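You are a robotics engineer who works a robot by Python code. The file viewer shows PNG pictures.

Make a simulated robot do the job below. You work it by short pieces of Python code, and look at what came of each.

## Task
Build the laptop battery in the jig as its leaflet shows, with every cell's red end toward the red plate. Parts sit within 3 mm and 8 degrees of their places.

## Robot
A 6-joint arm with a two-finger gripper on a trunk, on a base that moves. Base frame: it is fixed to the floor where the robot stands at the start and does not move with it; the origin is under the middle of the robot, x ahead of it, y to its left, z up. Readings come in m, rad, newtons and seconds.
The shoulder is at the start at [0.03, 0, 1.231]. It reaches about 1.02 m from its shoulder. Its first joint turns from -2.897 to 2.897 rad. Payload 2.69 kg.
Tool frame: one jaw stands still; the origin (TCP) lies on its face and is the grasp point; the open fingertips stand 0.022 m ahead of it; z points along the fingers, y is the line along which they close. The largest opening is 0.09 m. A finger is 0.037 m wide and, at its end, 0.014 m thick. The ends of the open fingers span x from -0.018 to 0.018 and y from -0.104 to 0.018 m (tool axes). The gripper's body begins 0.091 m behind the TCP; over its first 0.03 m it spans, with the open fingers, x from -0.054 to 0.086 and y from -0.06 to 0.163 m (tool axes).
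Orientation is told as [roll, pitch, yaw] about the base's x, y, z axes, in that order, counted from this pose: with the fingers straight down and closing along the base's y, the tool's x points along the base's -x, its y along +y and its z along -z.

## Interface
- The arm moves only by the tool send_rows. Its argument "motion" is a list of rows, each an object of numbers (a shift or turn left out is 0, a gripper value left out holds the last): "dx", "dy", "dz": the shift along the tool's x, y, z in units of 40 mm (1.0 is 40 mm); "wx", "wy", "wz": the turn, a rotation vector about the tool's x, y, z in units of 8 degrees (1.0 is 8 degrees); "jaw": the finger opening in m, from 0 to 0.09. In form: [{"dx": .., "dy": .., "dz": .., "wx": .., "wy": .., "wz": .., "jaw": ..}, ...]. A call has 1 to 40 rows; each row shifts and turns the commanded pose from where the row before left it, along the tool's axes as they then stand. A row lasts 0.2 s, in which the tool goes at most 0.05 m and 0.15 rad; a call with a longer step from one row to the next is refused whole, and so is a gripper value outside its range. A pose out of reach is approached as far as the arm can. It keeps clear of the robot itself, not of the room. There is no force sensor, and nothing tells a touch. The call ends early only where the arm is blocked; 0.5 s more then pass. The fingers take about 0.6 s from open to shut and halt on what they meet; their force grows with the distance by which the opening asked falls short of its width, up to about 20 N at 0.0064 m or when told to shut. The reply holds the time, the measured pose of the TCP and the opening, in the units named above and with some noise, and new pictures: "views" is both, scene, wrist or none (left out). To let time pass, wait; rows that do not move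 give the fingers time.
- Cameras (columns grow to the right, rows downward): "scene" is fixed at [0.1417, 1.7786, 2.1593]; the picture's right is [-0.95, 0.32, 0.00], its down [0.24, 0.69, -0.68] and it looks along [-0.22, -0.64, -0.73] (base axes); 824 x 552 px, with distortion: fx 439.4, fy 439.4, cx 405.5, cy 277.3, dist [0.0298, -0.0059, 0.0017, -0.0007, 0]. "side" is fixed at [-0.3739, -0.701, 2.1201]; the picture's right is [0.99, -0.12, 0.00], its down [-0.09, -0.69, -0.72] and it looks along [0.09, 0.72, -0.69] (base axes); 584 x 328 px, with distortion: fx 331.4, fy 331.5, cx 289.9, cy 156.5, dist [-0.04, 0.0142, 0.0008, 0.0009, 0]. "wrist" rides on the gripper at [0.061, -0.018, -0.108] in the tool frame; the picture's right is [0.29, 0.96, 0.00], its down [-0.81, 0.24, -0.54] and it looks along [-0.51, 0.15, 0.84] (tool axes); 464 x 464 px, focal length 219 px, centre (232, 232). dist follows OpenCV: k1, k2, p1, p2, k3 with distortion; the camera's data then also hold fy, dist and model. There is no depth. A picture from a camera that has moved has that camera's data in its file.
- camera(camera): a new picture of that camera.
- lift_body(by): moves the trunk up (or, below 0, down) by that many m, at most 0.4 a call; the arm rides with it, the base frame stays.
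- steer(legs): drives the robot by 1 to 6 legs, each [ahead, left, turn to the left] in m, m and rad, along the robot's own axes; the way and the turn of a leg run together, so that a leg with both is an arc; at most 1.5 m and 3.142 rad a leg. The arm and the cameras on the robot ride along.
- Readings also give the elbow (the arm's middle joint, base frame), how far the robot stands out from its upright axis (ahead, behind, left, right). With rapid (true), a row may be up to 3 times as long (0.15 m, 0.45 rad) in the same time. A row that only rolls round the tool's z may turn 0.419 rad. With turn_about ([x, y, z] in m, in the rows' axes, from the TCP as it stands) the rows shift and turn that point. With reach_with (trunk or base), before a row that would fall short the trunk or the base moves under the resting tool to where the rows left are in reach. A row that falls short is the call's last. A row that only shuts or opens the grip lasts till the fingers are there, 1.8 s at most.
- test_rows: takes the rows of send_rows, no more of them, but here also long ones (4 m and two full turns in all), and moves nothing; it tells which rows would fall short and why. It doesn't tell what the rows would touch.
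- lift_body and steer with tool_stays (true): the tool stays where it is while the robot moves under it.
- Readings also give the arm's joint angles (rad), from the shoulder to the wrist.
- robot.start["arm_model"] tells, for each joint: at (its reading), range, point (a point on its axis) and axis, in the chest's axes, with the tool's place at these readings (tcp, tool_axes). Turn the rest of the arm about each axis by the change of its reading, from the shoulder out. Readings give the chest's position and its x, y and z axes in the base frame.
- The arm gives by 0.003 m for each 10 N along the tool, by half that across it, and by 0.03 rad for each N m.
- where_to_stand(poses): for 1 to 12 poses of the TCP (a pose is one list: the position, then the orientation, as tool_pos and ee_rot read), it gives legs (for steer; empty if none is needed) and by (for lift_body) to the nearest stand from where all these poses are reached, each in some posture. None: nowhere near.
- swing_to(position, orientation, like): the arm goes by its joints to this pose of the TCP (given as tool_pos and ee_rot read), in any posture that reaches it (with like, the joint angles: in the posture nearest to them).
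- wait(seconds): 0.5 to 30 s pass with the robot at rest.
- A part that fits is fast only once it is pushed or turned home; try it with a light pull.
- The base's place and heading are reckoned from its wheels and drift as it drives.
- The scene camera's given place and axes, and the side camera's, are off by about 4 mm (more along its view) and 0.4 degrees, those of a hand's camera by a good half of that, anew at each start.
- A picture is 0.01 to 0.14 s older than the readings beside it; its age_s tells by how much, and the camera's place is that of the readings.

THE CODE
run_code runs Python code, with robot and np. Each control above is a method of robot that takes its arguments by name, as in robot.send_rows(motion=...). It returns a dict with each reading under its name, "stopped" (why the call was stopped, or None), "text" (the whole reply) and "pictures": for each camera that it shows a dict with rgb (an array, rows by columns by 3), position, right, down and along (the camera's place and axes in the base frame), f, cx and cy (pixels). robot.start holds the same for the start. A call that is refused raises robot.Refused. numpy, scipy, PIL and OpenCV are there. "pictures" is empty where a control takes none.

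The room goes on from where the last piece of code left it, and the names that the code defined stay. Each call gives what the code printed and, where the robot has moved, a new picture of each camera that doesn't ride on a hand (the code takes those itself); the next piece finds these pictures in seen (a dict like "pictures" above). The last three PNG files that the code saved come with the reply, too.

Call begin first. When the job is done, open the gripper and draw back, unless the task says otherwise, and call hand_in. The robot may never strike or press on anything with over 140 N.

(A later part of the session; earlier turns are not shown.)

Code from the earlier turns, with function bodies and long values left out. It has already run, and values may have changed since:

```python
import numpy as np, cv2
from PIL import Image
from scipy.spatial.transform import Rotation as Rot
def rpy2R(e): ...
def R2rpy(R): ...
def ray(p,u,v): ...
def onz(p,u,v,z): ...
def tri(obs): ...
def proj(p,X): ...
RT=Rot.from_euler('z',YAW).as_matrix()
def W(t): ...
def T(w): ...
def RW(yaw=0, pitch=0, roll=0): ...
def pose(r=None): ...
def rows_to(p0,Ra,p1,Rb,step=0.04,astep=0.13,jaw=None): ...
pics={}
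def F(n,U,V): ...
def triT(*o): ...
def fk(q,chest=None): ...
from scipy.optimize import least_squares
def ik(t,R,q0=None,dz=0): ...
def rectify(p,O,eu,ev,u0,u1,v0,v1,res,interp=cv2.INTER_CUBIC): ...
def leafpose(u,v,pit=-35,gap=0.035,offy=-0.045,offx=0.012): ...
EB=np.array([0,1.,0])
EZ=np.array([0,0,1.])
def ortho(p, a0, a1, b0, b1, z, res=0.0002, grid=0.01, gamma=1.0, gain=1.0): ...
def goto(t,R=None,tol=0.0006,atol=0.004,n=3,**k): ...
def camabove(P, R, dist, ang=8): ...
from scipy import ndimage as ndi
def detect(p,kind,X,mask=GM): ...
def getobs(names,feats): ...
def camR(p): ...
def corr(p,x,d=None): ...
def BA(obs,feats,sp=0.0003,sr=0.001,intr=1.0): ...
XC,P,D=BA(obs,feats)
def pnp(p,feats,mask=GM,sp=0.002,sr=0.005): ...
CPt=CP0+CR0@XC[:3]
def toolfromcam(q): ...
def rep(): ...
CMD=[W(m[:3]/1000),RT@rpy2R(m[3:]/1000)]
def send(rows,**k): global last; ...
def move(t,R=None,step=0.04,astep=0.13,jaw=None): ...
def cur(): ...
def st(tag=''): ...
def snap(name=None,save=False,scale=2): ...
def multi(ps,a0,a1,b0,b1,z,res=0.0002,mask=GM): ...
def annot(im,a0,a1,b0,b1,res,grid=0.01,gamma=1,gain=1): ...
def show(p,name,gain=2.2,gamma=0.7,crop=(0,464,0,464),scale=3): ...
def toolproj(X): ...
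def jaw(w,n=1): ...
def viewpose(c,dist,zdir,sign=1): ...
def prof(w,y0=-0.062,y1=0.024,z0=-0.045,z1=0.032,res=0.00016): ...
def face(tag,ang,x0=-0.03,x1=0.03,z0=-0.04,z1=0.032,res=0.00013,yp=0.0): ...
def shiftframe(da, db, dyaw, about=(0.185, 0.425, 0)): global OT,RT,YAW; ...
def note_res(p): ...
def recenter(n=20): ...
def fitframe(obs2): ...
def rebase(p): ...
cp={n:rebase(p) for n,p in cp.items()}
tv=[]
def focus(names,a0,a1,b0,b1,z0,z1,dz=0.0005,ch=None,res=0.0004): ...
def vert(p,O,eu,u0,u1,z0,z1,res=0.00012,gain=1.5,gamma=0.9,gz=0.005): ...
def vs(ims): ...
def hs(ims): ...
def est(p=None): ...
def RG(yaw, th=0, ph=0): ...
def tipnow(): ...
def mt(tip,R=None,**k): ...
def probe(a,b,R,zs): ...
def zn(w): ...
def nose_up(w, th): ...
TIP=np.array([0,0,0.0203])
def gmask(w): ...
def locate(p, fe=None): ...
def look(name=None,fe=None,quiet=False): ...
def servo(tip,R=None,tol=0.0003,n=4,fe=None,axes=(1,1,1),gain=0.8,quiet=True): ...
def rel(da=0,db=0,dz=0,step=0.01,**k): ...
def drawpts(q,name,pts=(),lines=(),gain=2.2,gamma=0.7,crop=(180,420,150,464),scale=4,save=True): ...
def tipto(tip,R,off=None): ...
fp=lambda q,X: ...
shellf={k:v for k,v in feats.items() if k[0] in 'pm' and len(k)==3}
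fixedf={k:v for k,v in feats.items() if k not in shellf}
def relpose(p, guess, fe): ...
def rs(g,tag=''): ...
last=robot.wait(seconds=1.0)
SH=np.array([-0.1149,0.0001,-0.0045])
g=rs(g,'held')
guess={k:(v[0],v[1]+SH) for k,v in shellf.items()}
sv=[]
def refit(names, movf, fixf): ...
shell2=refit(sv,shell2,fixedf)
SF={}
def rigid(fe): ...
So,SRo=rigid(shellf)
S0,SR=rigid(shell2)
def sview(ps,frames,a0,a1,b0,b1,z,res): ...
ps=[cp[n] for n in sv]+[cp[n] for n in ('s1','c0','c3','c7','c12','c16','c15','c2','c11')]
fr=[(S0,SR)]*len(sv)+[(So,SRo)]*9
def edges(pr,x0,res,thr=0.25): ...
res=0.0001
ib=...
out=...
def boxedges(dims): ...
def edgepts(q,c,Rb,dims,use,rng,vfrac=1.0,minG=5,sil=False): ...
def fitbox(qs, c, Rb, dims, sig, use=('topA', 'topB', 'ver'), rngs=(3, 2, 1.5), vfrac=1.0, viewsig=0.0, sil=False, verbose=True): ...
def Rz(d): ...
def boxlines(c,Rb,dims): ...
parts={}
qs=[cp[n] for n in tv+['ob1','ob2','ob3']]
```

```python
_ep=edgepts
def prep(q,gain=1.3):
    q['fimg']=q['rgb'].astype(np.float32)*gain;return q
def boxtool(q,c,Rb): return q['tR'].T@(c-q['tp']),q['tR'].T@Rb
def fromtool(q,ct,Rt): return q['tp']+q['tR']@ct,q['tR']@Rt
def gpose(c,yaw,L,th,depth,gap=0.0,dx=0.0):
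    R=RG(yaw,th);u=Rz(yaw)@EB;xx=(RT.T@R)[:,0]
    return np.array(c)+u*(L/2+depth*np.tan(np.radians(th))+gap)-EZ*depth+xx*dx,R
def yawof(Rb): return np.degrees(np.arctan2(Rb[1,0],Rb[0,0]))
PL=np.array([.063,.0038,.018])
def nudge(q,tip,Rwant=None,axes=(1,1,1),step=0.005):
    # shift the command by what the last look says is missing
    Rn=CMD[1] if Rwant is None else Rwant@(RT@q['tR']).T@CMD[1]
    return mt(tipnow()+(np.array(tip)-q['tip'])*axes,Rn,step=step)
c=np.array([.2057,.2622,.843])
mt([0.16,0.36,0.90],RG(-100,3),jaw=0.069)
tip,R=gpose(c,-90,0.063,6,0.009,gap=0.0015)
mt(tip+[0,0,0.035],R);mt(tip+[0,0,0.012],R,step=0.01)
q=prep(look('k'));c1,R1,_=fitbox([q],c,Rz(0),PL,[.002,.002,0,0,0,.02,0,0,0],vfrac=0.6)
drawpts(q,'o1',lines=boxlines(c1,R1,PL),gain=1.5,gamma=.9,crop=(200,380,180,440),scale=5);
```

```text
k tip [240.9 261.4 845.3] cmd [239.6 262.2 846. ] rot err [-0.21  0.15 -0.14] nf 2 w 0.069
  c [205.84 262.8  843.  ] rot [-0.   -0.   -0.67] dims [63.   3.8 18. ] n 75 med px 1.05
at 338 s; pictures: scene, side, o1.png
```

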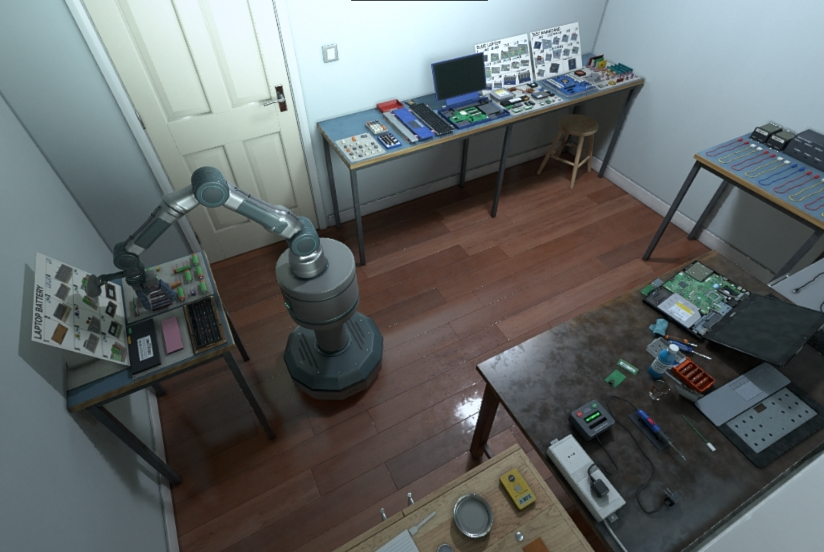

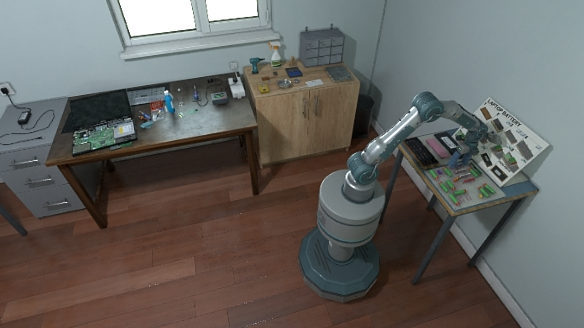

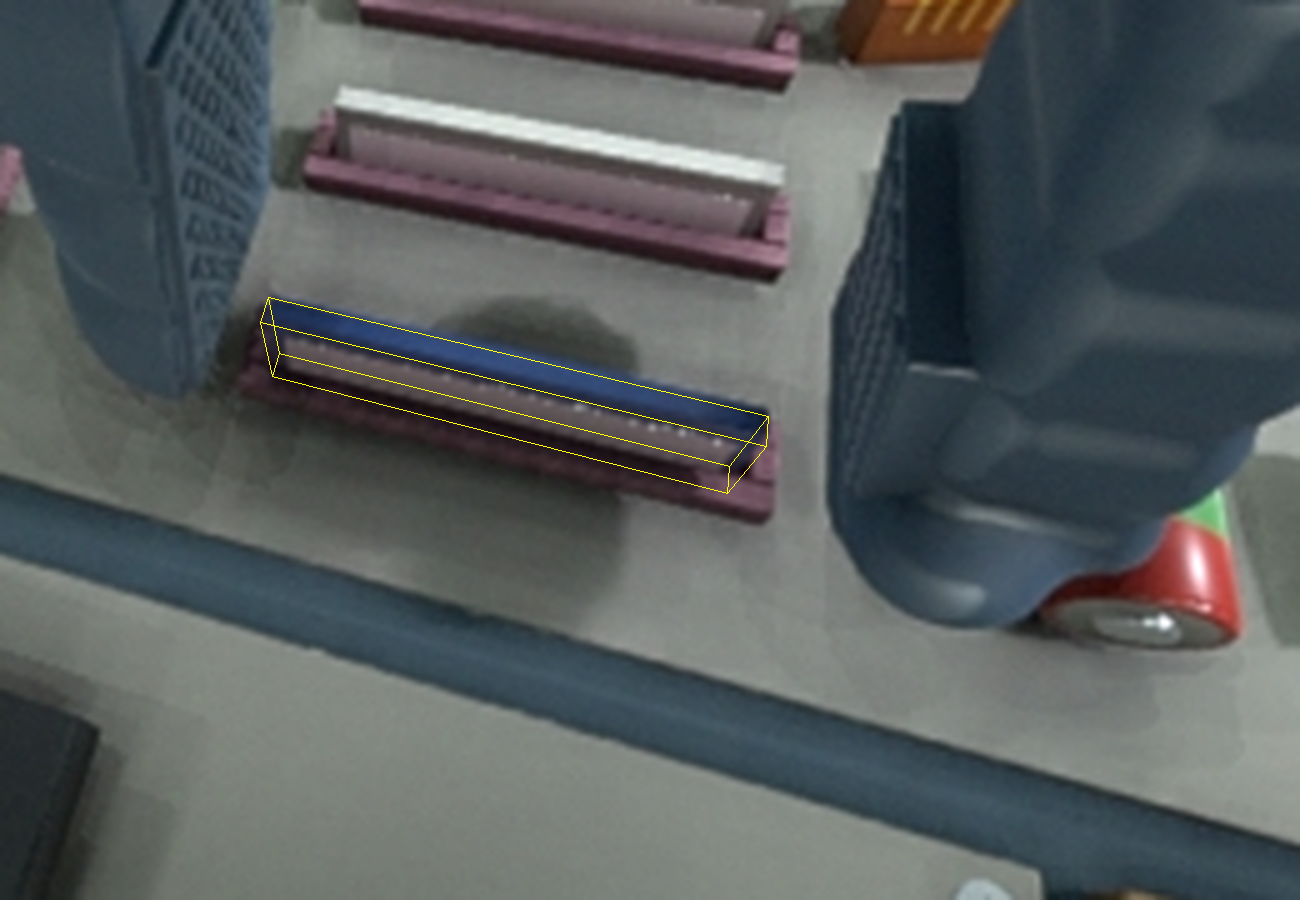

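```python
def platefit(q,c,Rb,sig=None,dims=PL,vfrac=0.55,**k):
    return fitbox([prep(q)],c,Rb,dims,sig or [.002,.002,0,0,0,.02,0,0,0],vfrac=vfrac,sil=True,**k)
c1,R1,_=platefit(q,c,Rz(0))
tip,R=gpose(c1,-90,0.063,6,0.009,gap=0.0012)
nudge(q,tip+[0,0,0.012]);rel(dz=-12,step=0.004)
q=look('k',fe={});c1,R1,_=platefit(q,c1,R1)
tip,R=gpose(c1,-90+yawof(R1),0.063,6,0.009,gap=0.0001);print(tip*1000)
nudge(q,tip,R);q=look('k',fe={});c1,R1,_=platefit(q,c1,R1);ct0,Rt0=boxtool(q,c1,R1);print('in tool',ct0*1000)
i1=drawpts(q,'o1',lines=boxlines(c1,R1,PL)[:8:2],gain=1.5,gamma=.9,crop=(240,360,200,400),scale=5,save=False)
jaw(0.0615,1);jaw(0.055,2)
q=look('k',fe={});c2,R2,_=platefit(q,*fromtool(q,ct0,Rt0));ct1,Rt1=boxtool(q,c2,R2);print('in tool',ct1*1000)
rel(dz=20,step=0.005)
q=look('k',fe={});c2,R2,_=platefit(q,*fromtool(q,ct1,Rt1));ct1,Rt1=boxtool(q,c2,R2);print('in tool',ct1*1000)
i2=drawpts(q,'o1',lines=boxlines(c2,R2,PL),gain=1.5,gamma=.9,crop=(240,360,200,400),scale=5,save=False)
Image.fromarray(vs([i1,i2])).save('o1.png')
```

```text
c [205.76 262.04 843.  ] rot [0. 0. 0.] dims [63.   3.8 18. ] n 43 med px 0.1
k tip [237.7 262.3 834.2] cmd [238.2 262.8 834.7] rot err [-0.18  0.11 -0.25] nf 0 w 0.069
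  c [205.16 261.64 843.  ] rot [0.   0.   0.04] dims [63.   3.8 18. ] n 34 med px 0.07
[237.7093 261.6649 834.    ]
k tip [238.5 262.8 835.6] cmd [238.1 262.2 834.5] rot err [ 0.18  0.09 -0.03] nf 0 w 0.069
  c [205.3  262.26 843.  ] rot [0.   0.   0.09] dims [63.   3.8 18. ] n 37 med px 0.09
in tool [ -0.3539 -32.2671   9.4065]
k tip [237.1 262.4 833.5] cmd [238.1 262.2 834.5] rot err [ 0.12  0.18 -0.06] nf 0 w 0.0613
  c [203.84 262.09 841.  ] rot [-0.06  0.09 -0.08] dims [63.   3.8 18. ] n 28 med px 0.07
in tool [ -0.1144 -32.2655   9.4073]
k tip [238.4 261.2 854.6] cmd [238.1 262.2 854.5] rot err [ 0.01 -0.07 -0.  ] nf 0 w 0.0613
  c [205.17 260.97 861.92] rot [-0.17 -0.16 -0.14] dims [63.   3.8 18. ] n 28 med px 0.04
in tool [ -0.056  -32.2661   9.4076]
at 343 s; pictures: scene, side, o1.png
```

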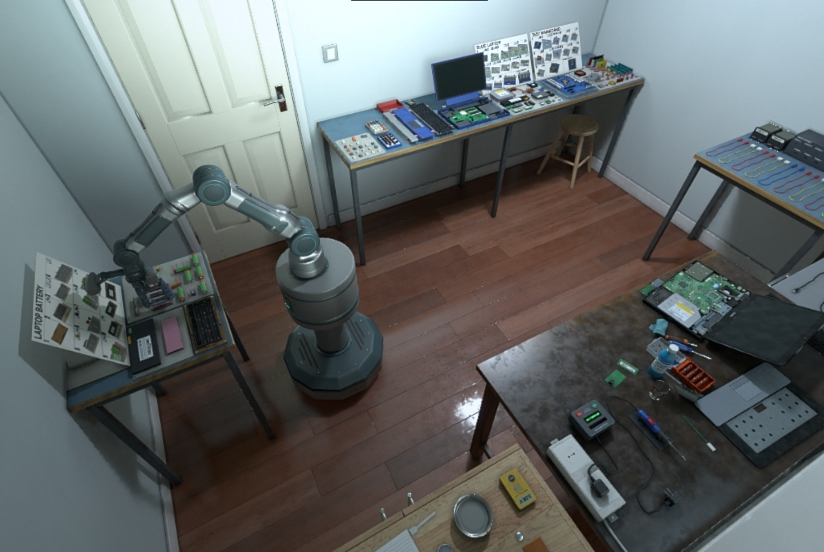

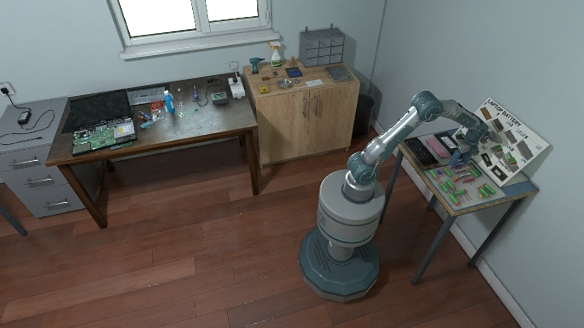

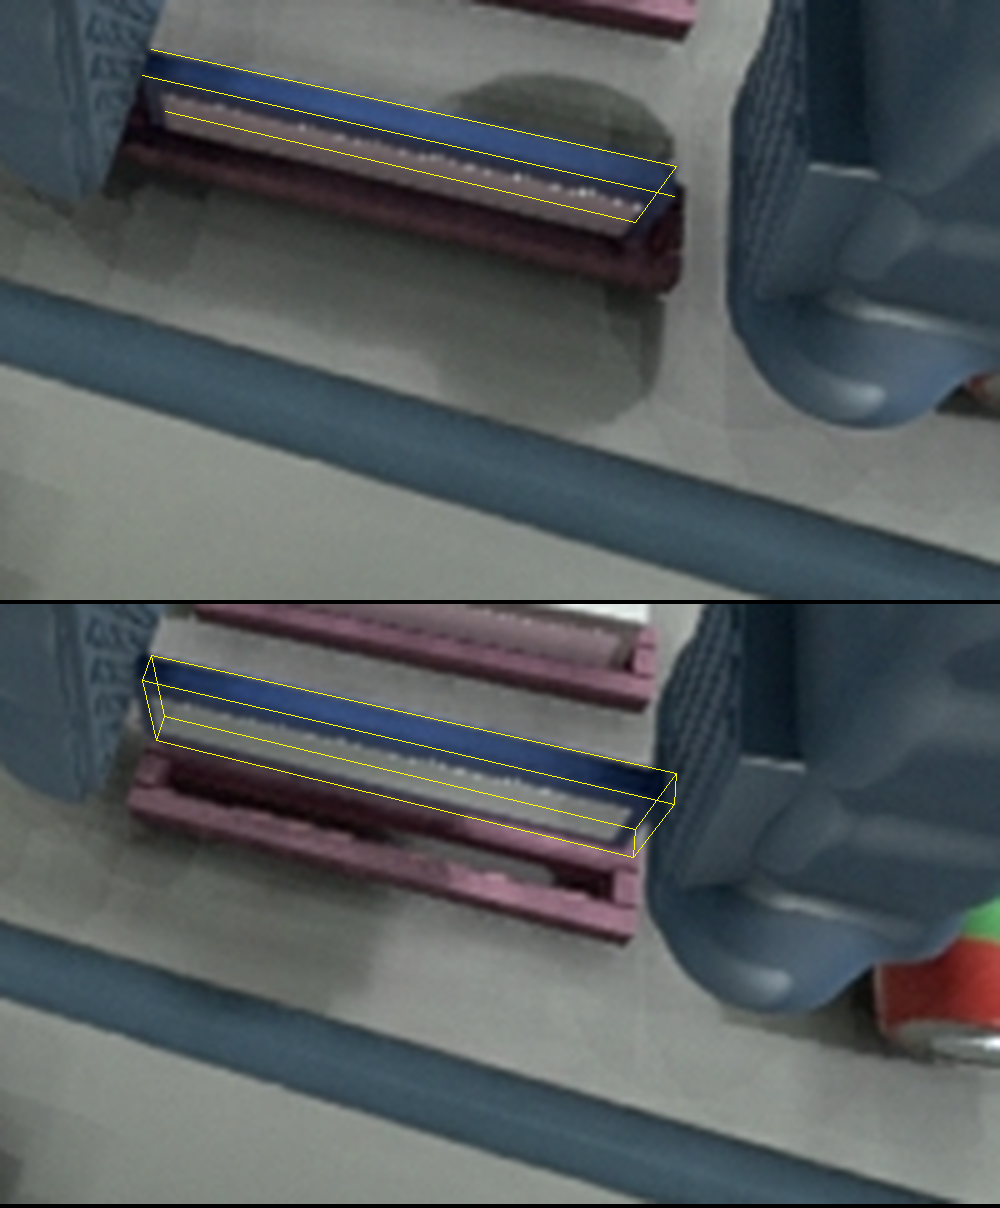

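```python
PL=np.array([.0626,.0038,.018])
def SP(sa,sb,z): return S0+SR@(np.array([sa,sb,z])/1000)
def inS(X): return (np.asarray(X)-S0)@SR*1000
SRz=Rz(yawof(SR));SR=SRz.copy();S0=S0.copy()
shellT={k:(v[0],SP(*(v[1]*1000))) for k,v in SF.items()}
feats=dict(fixedf,**shellT)
def heldmask(q,ct,Rt,dims,grow=3):
    V=np.array([[sa*dims[0]/2,sb*dims[1]/2,z] for sa in(-1,1) for sb in(-1,1) for z in(0,-dims[2])])@Rt.T+ct
    m=np.zeros((464,464),np.uint8);cv2.fillConvexPoly(m,cv2.convexHull(np.round(toolproj(V)).astype(np.int32)),1)
    return ndi.binary_dilation(m>0,iterations=grow)
EXTRA=[None];_gm=gmask
def locate(p,fe=None):
    fe=feats if fe is None else fe
    q=corr(p,XC);a,Ra=p['tool'];d0=np.r_[0.35*((a+Ra@CPt)-q['position']),0,0,0];q=corr(p,XC,d0);mk=gmask(p['width'])
    if EXTRA[0] is not None: mk=mk|EXTRA[0]
    o=[(X,detect(q,kind,X,mk)) for k,(kind,X) in fe.items()];o=[(X,uv) for X,uv in o if uv is not None];rms=0
    for it in range(3):
        if not o: break
        Pp=W(np.array([a for a,b in o]));UV=np.array([b for a,b in o])
        f=lambda d:np.r_[(proj(corr(p,XC,d0+d),Pp)-UV).ravel()/0.15,d[:3]/0.0005,d[3:]/0.0012]
        r=least_squares(f,np.zeros(6),loss='soft_l1',x_scale=1e-3);q=corr(p,XC,d0+r.x)
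        e=np.linalg.norm(r.fun[:-6].reshape(-1,2),axis=1)*0.15;rms=np.sqrt(np.mean(e**2))
        if e.max()<0.55: break
        o=[a for a,b in zip(o,e) if b<max(0.55,0.7*e.max())]
    q['nf']=len(o);q['rms']=rms;b,Rb=toolfromcam(q);q['tp']=T(b);q['tR']=RT.T@Rb;q['tip']=q['tp']+q['tR']@TIP
    return q
def partS(q,H):
    c,Rb=fromtool(q,H['c'],H['R']);bot=c-Rb[:,2]*H['d'][2]
    return inS(bot),Rot.from_matrix((SR@Rz(H['yaw'])).T@Rb).as_euler('xyz',degrees=True)
def want(H,sa,sb,z):
    # tool pose that puts the held part's bottom centre at (sa,sb,z) of the shell
    Rb=SR@Rz(H['yaw']);tR=Rb@H['R'].T;c=SP(sa,sb,z)+Rb[:,2]*H['d'][2]
    return c-tR@H['c']+tR@TIP,RT@tR
def align(H,sa,sb,z,n=5,tol=0.15,ztol=0.4,first=True):
    tip,Rw=want(H,sa,sb,z)
    if first: mt(tip,Rw,step=0.015)
    for i in range(n):
        q=look('k',fe=shellT,quiet=True);b,e=partS(q,H)
        ok=max(abs(b[0]-sa),abs(b[1]-sb))<tol and abs(b[2]-z)<ztol and abs(e[2])<0.2
        if ok or i==n-1: break
        nudge(q,tip,Rw if np.abs(e).max()>0.2 else None)
    print('aligned',b.round(2),'rot',e.round(2),'nf',q['nf'],'rms',round(q['rms'],2),'tries',i+1);return q
ct=ct1.copy();ct[2]-=0.001;ct[0]+=0.0005;ct[1]+=0.0002
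c2,R2,_=platefit(q,*fromtool(q,ct,Rt1),sig=[0,.002,0,.05,0,.02,0,0,0],dims=PL,use=('topA','botA'),rngs=(1.5,1.2));ct,Rt=boxtool(q,c2,R2);print(ct*1000)
H=dict(c=ct,R=Rt,d=PL,yaw=0)
EXTRA[0]=heldmask(q,ct,Rt,PL)
rel(dz=15)
tip,Rw=want(H,-9.0,104.7,30);mt(tip+[0,0,0.01],Rw,step=0.025)
q=align(H,-9.0,104.7,12)
c2,R2=fromtool(q,H['c'],H['R'])
drawpts(q,'o1',lines=boxlines(c2,R2,PL),gain=2.5,gamma=.8,crop=(200,380,180,440),scale=5);
```

```text
c [205.25 261.56 862.94] rot [-4.96 -0.17 -0.25] dims [62.6  3.8 18. ] n 59 med px 0.09
[  0.5324 -32.0668   8.4079]
aligned [ -9.02 105.31  11.56] rot [ 0.15 -0.02  0.03] nf 15 rms 0.22 tries 5
at 350 s; pictures: scene, side, o1.png
```

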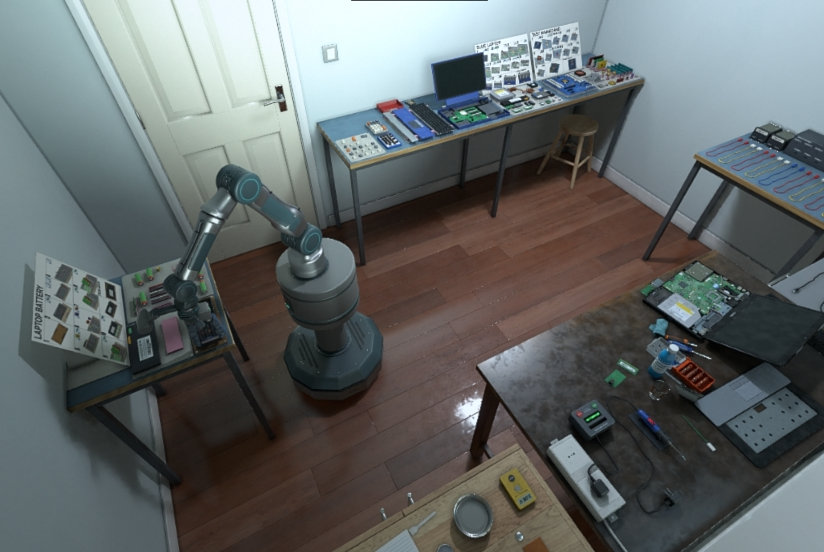

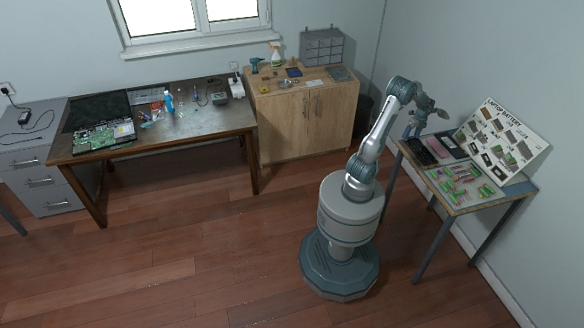

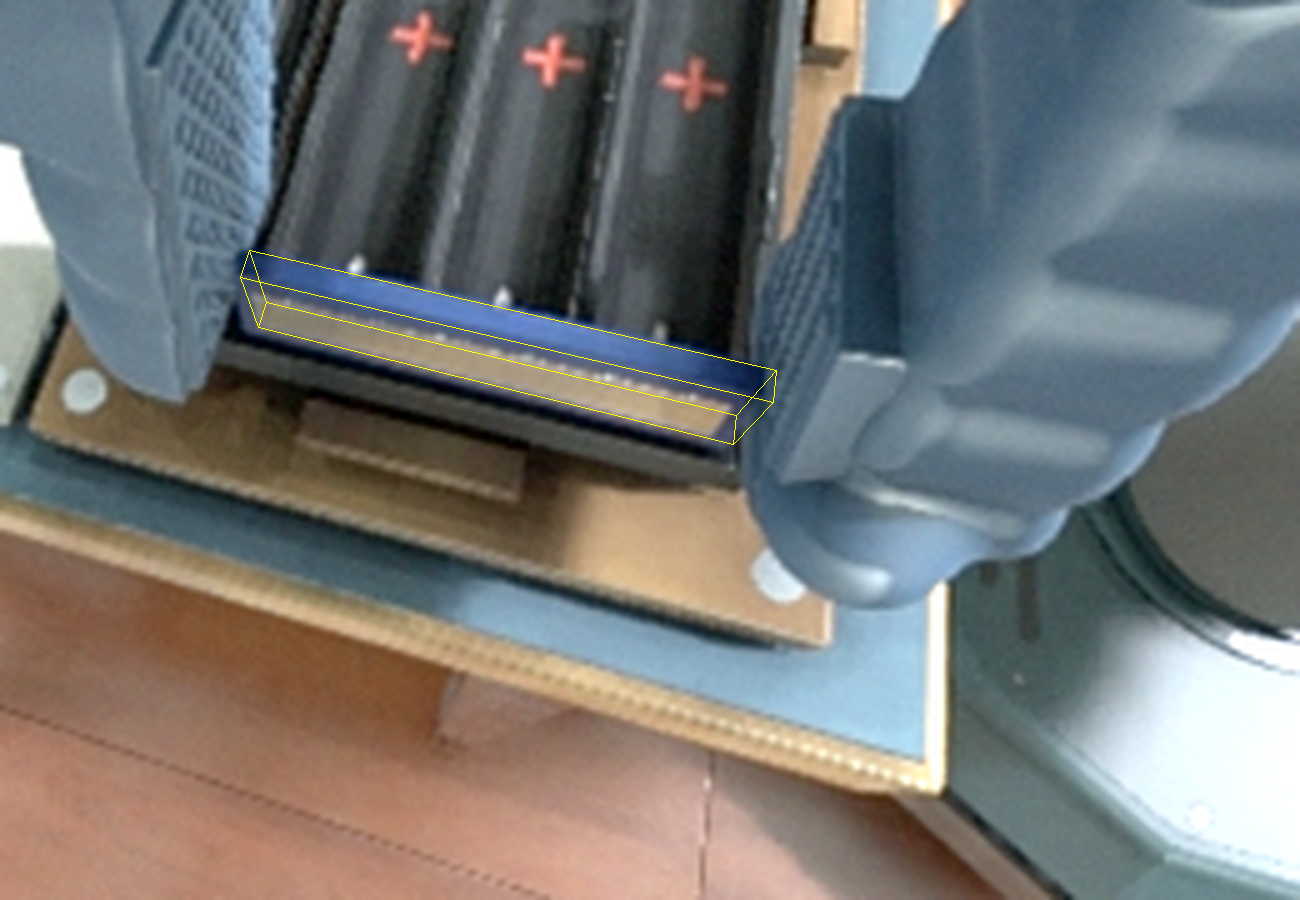

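```python
def prepc(q,wts,gain=1.0):
    q['fimg']=np.repeat((q['rgb'].astype(np.float32)@np.array(wts,np.float32))[...,None]*gain,3,2);return q
rel(dz=3)
H['R']=Rt1.copy()
tip,Rw=want(H,-9.0,104.7,14);mt(tip,Rw,step=0.005)
q=look('k',fe=feats)
c2,R2,d2=fitbox([prepc(q,[-1,-0.5,1.5],1.5)],*fromtool(q,H['c'],H['R']),PL,[0,.002,0,.05,0,.02,0,0,0],use=('topA','botA'),sil=True,rngs=(1.5,1.2))
ct,Rt=boxtool(q,c2,R2);print(ct*1000,Rot.from_matrix(Rt1.T@Rt).as_euler('xyz',degrees=True))
i1=drawpts(q,'o1',gain=3,gamma=.8,crop=(240,310,210,350),scale=9,save=False)
i2=drawpts(q,'o1',lines=boxlines(c2,R2,PL),gain=3,gamma=.8,crop=(240,310,210,350),scale=9,save=False)
Image.fromarray(vs([i1,i2])).save('o1.png')
```

```text
k tip [104.3 529.1 855.7] cmd [103.7 528.7 855.5] rot err [-0.09 -0.2  -0.25] nf 16 w 0.0613
  c [ 71.14 529.4  864.02] rot [-4.43 -0.2  -0.59] dims [62.6  3.8 18. ] n 59 med px 0.11
[  0.2236 -32.0667   8.4056] [-4.3372 -0.     -0.0007]
at 352 s; pictures: scene, side, o1.png
```

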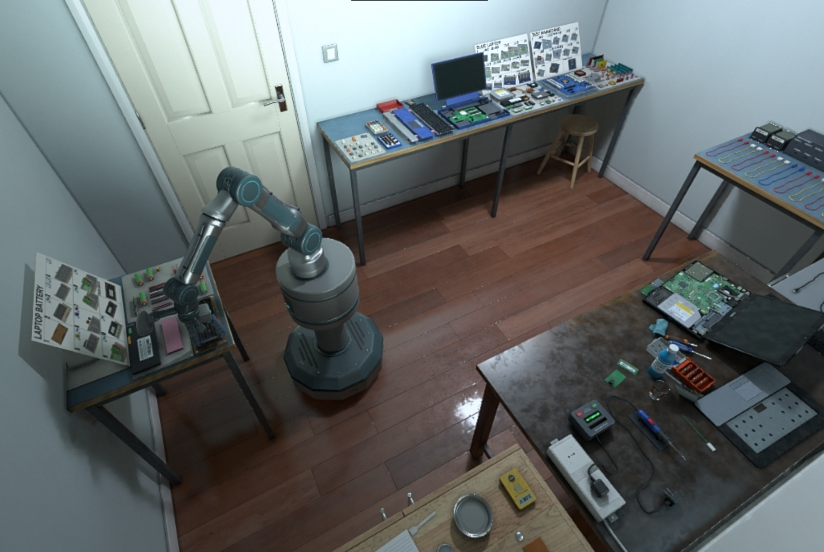

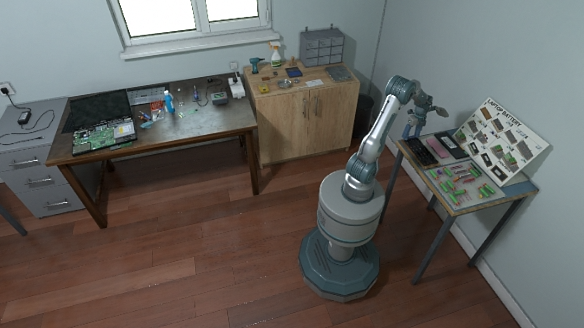

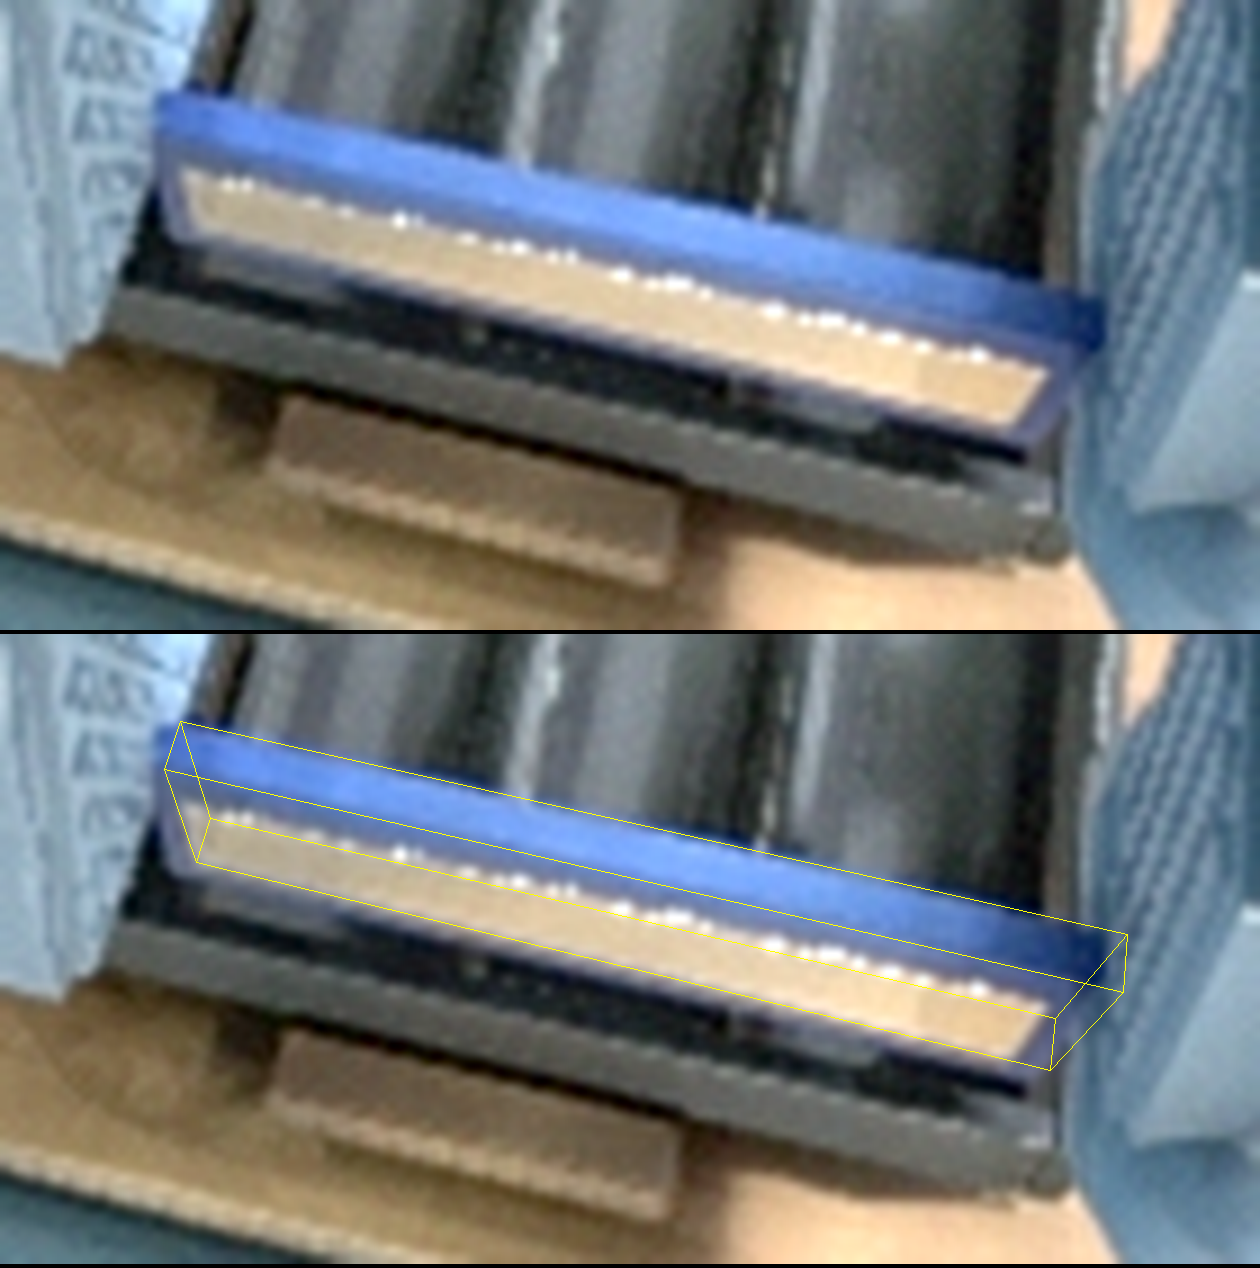

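```python
H['c']=np.array([0.0003,-0.0309,0.0084]);H['R']=Rt1.copy()
c2,R2,d2=fitbox([prepc(q,[-1,-0.5,1.5],1.5)],*fromtool(q,H['c'],H['R']),PL,[0,.002,0,0,0,.02,0,0,0],use=('topA',),sil=True,rngs=(1.5,1.2))
H['c'],H['R']=boxtool(q,c2,R2);print(H['c']*1000)
i1=drawpts(q,'o1',lines=boxlines(c2,R2,PL),gain=3,gamma=.8,crop=(240,310,210,350),scale=9,save=False)
def align(H,sa,sb,z,n=6,tol=0.15,ztol=0.4,first=True,fe=None,gain=0.8):
    tip,Rw=want(H,sa,sb,z)
    if first:
        q=look('k',fe=fe,quiet=True);nudge(q,tip,Rw,step=0.012)
    for i in range(n):
        q=look('k',fe=fe,quiet=True);b,e=partS(q,H);d=np.array([sa,sb,z])-b
        ok=max(abs(d[0]),abs(d[1]))<tol and abs(d[2])<ztol and abs(e[2])<0.25
        if ok or i==n-1: break
        if np.abs(e).max()>0.3: nudge(q,tip,Rw)
        else: rel(*(gain*d))
    print('aligned',b.round(2),'rot',e.round(2),'nf',q['nf'],'rms',round(q['rms'],2),'tries',i+1);return q
def descend(H,sa,sb,zend,dz=1.0,lag=1.3,fe=None,fix=0.5):
    q=look('k',fe=fe,quiet=True);b,e=partS(q,H);zc=b[2];d=np.zeros(2)
    while zc>zend+0.01:
        s_=min(dz,zc-zend);zc-=s_;rel(d[0],d[1],-s_)
        q=look('k',fe=fe,quiet=True);b,e=partS(q,H);print('  want z %.1f'%zc,b.round(2),'rot',e.round(1),'nf',q['nf'],'w',last['width'])
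        if b[2]-zc>lag: print('  lagging');return q,False
        d=np.array([sa,sb])-b[:2];d=np.where(np.abs(d)>0.12,fix*d,0) if b[2]>7.5 else np.zeros(2)
    return q,True
q=align(H,-9.0,104.6,11)
q,ok=descend(H,-9.0,104.6,4.0)
c2,R2=fromtool(q,H['c'],H['R'])
i2=drawpts(q,'o1',lines=boxlines(c2,R2,PL)[:1],gain=3,gamma=.8,crop=(240,310,210,350),scale=9,save=False)
Image.fromarray(vs([i1,i2])).save('o1.png')
```

```text
c [ 72.29 529.42 864.15] rot [-0.09 -0.2  -0.43] dims [62.6  3.8 18. ] n 27 med px 0.09
[  0.2422 -30.9007   8.3988]
aligned [ -8.8  104.85  11.44] rot [-0.06  0.15  0.19] nf 17 rms 0.22 tries 6
  want z 10.4 [ -8.41 104.93  10.1 ] rot [-0.   0.1  0.1] nf 16 w 0.0613
  want z 9.4 [ -8.37 104.91   9.68] rot [0.1 0.2 0.2] nf 17 w 0.0613
  want z 8.4 [ -9.44 104.22   8.75] rot [-0.   0.1  0.2] nf 17 w 0.0613
  want z 7.4 [ -8.95 104.22   7.37] rot [-0.   0.2  0.2] nf 17 w 0.0613
  want z 6.4 [ -9.08 104.48   6.51] rot [0.  0.2 0.2] nf 17 w 0.0613
  want z 5.4 [ -9.   104.11   6.59] rot [0.1 0.2 0.2] nf 17 w 0.0613
  want z 4.4 [ -8.64 103.96   5.58] rot [-0.   0.2  0.2] nf 16 w 0.0613
  want z 4.0 [ -7.89 103.39   4.33] rot [-0.1  0.2  0.3] nf 14 w 0.0613
at 360 s; pictures: scene, side, o1.png
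```

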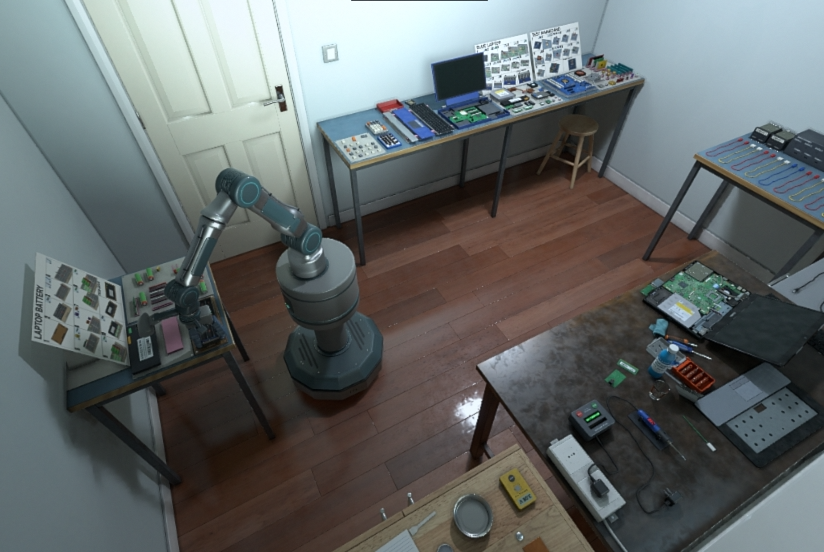

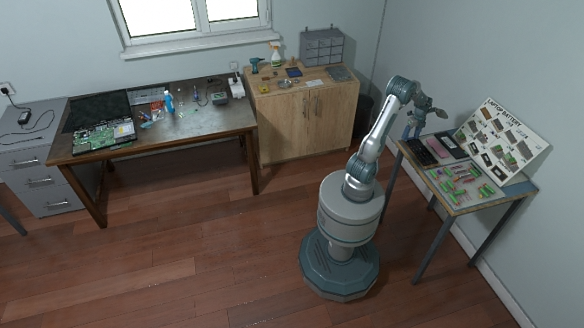

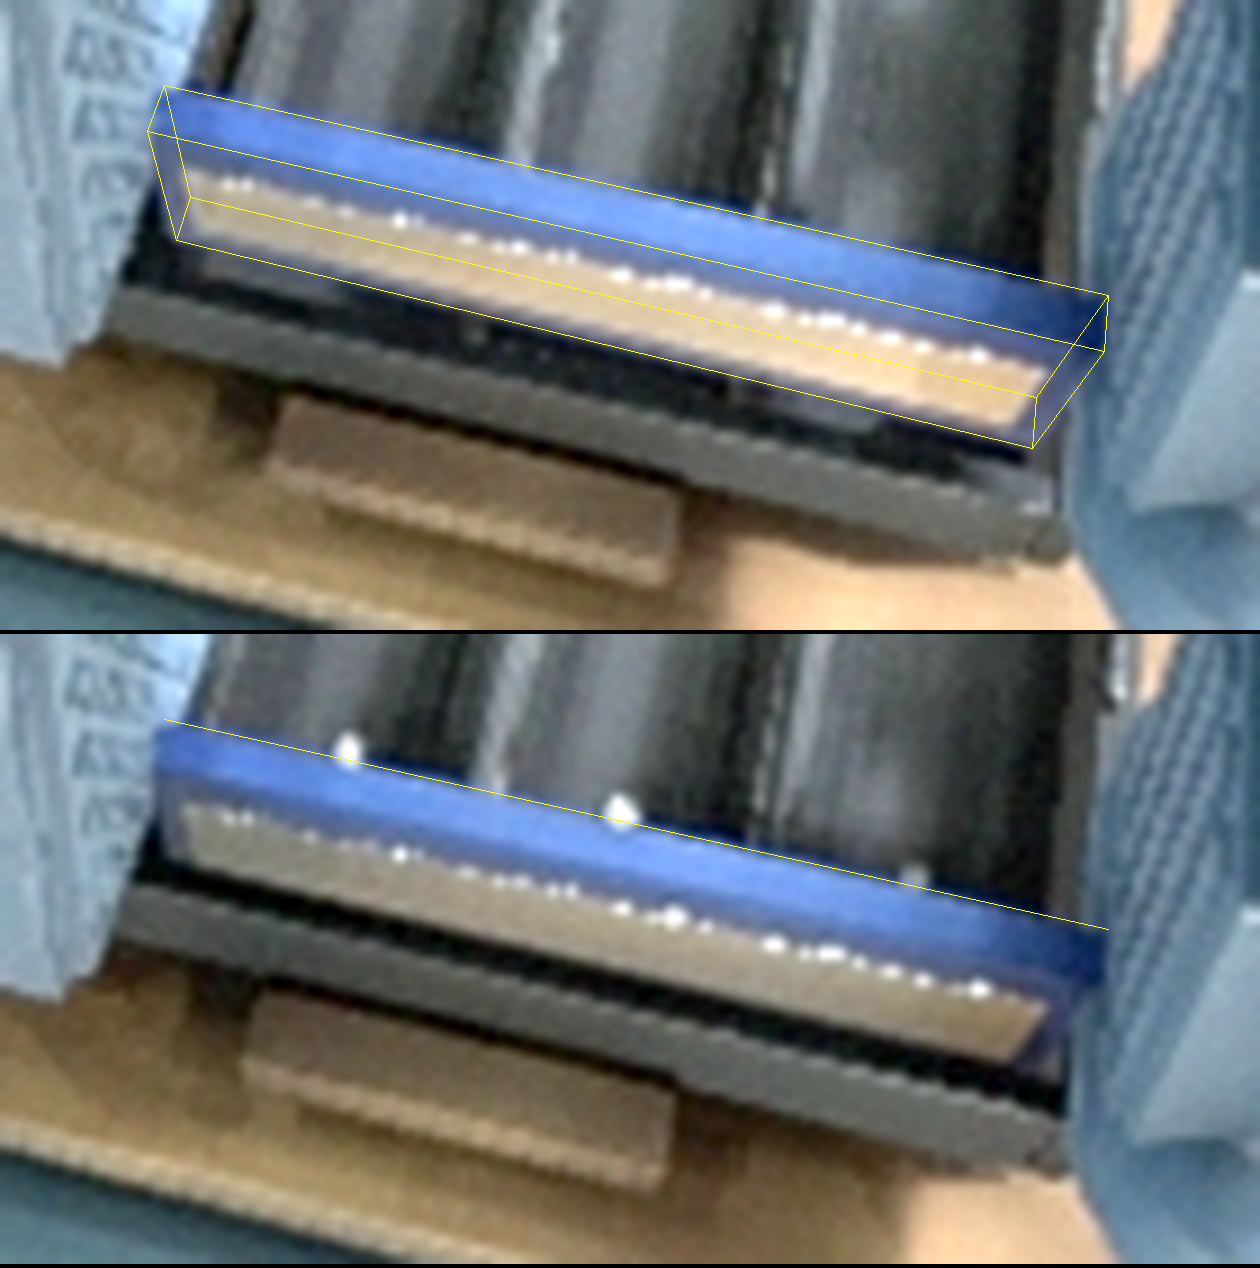

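```python
for fe in (shellT,fixedf,{}):
    q2=locate(pics['k'],fe);print(partS(q2,H)[0].round(2),q2['nf'],round(q2['rms'],2))
rel(-0.6,0.7,0)
q,ok=descend(H,-9.0,104.6,1.2,fe=shellT)
def release(w,back=0.8,up=25):
    jaw(w,2);u=(RT.T@CMD[1])[:,1];u[2]=0;u/=np.linalg.norm(u)
    rel(*(u*back));rel(dz=6,step=0.003);rel(dz=up-6,step=0.012);EXTRA[0]=None
release(0.067)
q=look('k',fe=shellT)
c=SP(-9,104.7,18);c2,R2,d2=fitbox([prepc(q,[-1,-0.5,1.5],1.5)],c,SR,PL,[.001,.002,0,0,0,.02,0,0,0],use=('topA','topB'),rngs=(2,1.2));print(inS(c2))
drawpts(q,'o1',lines=boxlines(c,SR,PL)[:1],gain=3,gamma=.8,crop=(220,340,190,390),scale=6);
```

```text
[ -8.29 103.77   4.65] 12 0.21
[ -7.8  104.01   4.55] 3 0.05
[ -8.21 103.31   4.68] 0 0
  want z 3.5 [ -8.3 104.3   3.3] rot [-0.   0.1  0.4] nf 12 w 0.0613
  want z 2.5 [ -9.26 104.65   3.21] rot [-0.   0.1  0.4] nf 15 w 0.0613
  want z 1.5 [ -9.01 104.83   2.4 ] rot [-0.   0.1  0.2] nf 15 w 0.0613
  want z 1.2 [ -8.39 104.62   1.74] rot [0.  0.1 0.1] nf 12 w 0.0613
k tip [103.2 529.  867.4] cmd [102.1 529.5 867.3] rot err [-0.22  0.09 -0.02] nf 14 w 0.0673
  c [ 70.53 529.12 849.96] rot [ 0.  0. -0.] dims [62.6  3.8 18. ] n 66 med px 0.26
[ -9.0212 104.714   18.    ]
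at 366 s; pictures: scene, side, o1.png
```

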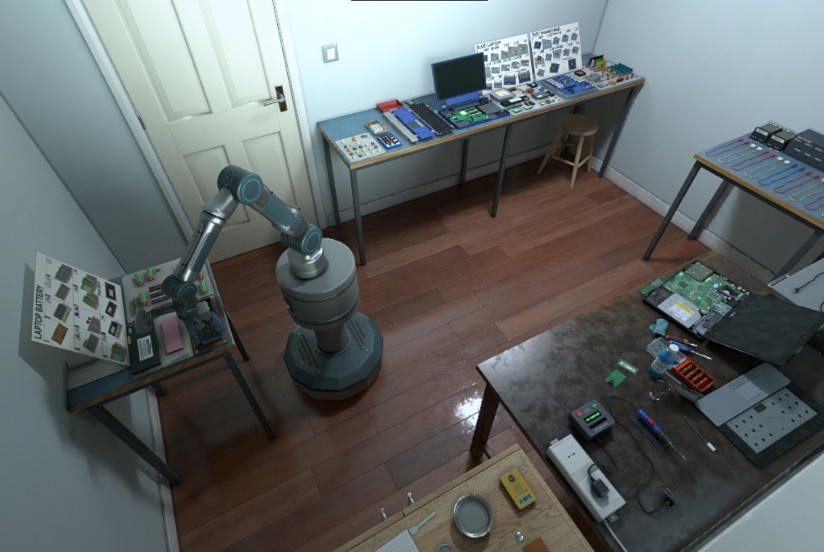

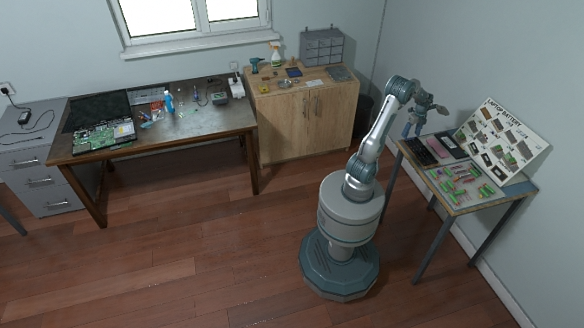

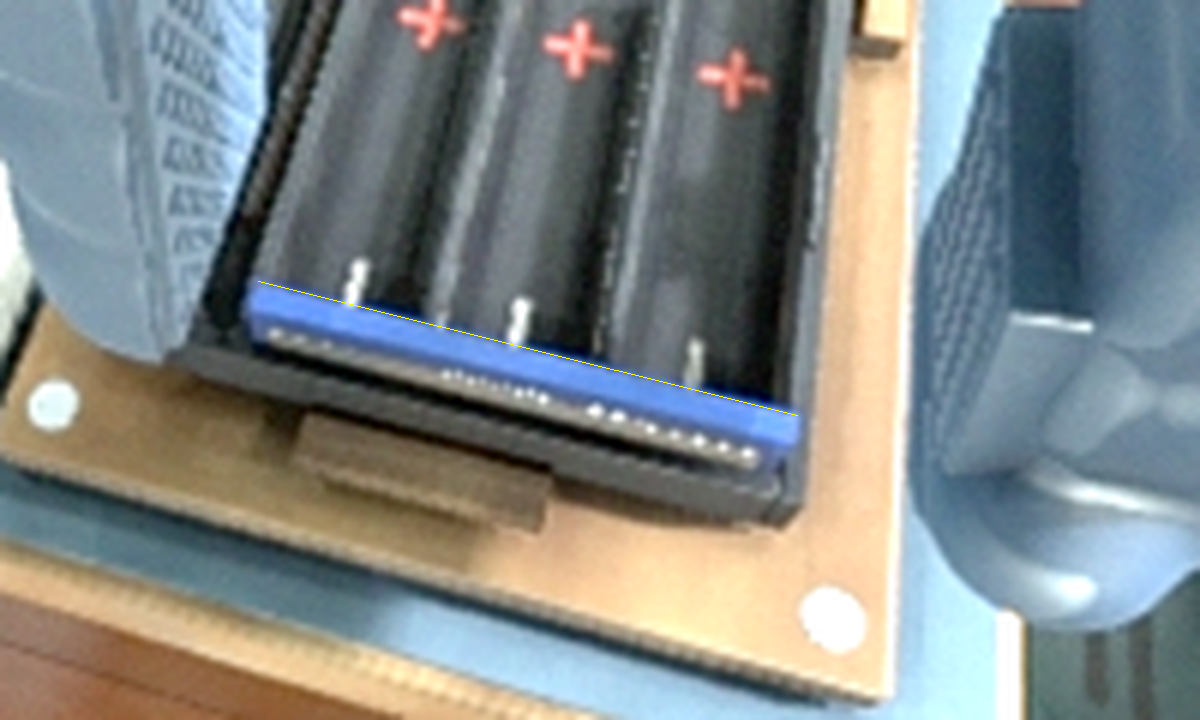

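```python
def press(sa,sb,ztop,yaw=-90,over=3.5,w=None,fe=None,th=0,hold=False):
    R=RG(yaw+yawof(SR),th);u=Rz(yaw)@EB
    tip=SP(sa,sb,ztop)-u*0.004
    mt(tip+[0,0,0.010],R,step=0.015,**({'jaw':w} if w is not None else {}))
    q=look('k',fe=fe,quiet=True);nudge(q,tip+[0,0,0.002])
    rel(dz=-2-over,step=0.002);q=look('k',fe=fe,quiet=True);z=inS(q['tip'])[2]
    print('pressed: tip at z %.2f (nominal top %.1f), nf %d'%(z,ztop,q['nf']))
    if not hold: rel(dz=over+12,step=0.006)
    return z
press(-9,104.7,18,fe=shellT)
def pickplate(c,col,name,yaw=-90):
    rel(dz=25,step=0.02)
    tip,R=gpose(c,yaw,0.0626,6,0.009,gap=0.0015)
    mt(tip+[0,0,0.05],R,jaw=0.067);mt(tip+[0,0,0.012],R,step=0.012)
    fit=lambda q,c,Rb,sig,use=('topA','topB','ver'):fitbox([prepc(q,*col) if col else prep(q)],c,Rb,PL,sig,use=use,sil=True,vfrac=0.55,rngs=(3,1.5))
    S2=[.002,.002,0,0,0,.02,0,0,0]
    q=look('k',fe={});c1,R1,_=fit(q,c,Rz(0),S2)
    tip,R=gpose(c1,yaw,0.0626,6,0.009,gap=0.001)
    q['tip'][2]=0.5*(q['tip'][2]+tipnow()[2])
    nudge(q,tip+[0,0,0.012]);rel(dz=-12,step=0.004);zs=[]
    q=look('k',fe={});zs.append(q['tip'][2]);c1,R1,_=fit(q,c1,R1,S2)
    tip,R=gpose(c1,yaw+yawof(R1),0.0626,6,0.009,gap=0.0002)
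    nudge(q,tip,axes=(1,1,0));q=look('k',fe={});zs.append(q['tip'][2])
    jaw(0.0615,1);q=look('k',fe={},quiet=True);zs.append(q['tip'][2]);jaw(0.055,2)
    q=look('k',fe={});zs.append(q['tip'][2]);zt=np.mean(zs);print('tip z',np.round(np.array(zs)*1000,1))
    depth=0.843-zt;th=np.radians(6)
    Rt=q['tR'].T@R1
    ct=TIP+np.array([0,0.0003,-depth/np.cos(th)])+q['tR'].T@(-(Rz(yaw)@EB)*PL[0]/2)
    rel(dz=20,step=0.005);q=look('k',fe={})
    c2,R2,_=fit(q,*fromtool(q,ct,Rt),[0,.002,0,0,0,.02,0,0,0],use=('topA',));ct,Rt=boxtool(q,c2,R2);print('in tool',ct*1000)
    EXTRA[0]=heldmask(q,ct,Rt,PL)
    drawpts(q,name,lines=boxlines(c2,R2,PL),gain=2,gamma=.8,crop=(240,310,210,350),scale=9)
    return dict(c=ct,R=Rt,d=PL,yaw=0)
H=pickplate(np.array([.2058,.1545,.843]),([1.5,-1,-0.5],1.0),'o1')
```

```text
pressed: tip at z 18.47 (nominal top 18.0), nf 10
k tip [240.8 154.8 845.9] cmd [239.5 154.5 846. ] rot err [ 0.25 -0.21  0.13] nf 0 w 0.0673
  c [206.25 154.61 843.  ] rot [ 0.    0.   -0.21] dims [62.6  3.8 18. ] n 41 med px 0.18
k tip [239.1 154.1 835.7] cmd [238.3 154.3 834. ] rot err [ 0.22 -0.24  0.1 ] nf 0 w 0.0673
  c [205.48 154.22 843.  ] rot [-0.    0.    0.03] dims [62.6  3.8 18. ] n 37 med px 0.1
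k tip [237.8 154.4 834.6] cmd [237.1 154.4 834. ] rot err [ 0.2  -0.28  0.16] nf 0 w 0.0673
k tip [236.7 152.9 834.4] cmd [237.1 154.4 834. ] rot err [ 0.24 -0.08  0.12] nf 0 w 0.061
tip z [835.7 834.6 835.  834.4]
k tip [236.6 154.1 855.1] cmd [237.1 154.4 854. ] rot err [ 0.29 -0.12  0.02] nf 0 w 0.061
  c [204.76 154.39 863.18] rot [ 0.06 -0.05 -0.08] dims [62.6  3.8 18. ] n 27 med px 0.14
in tool [  0.3455 -30.8229   8.8807]
at 381 s; pictures: scene, side, o1.png
```

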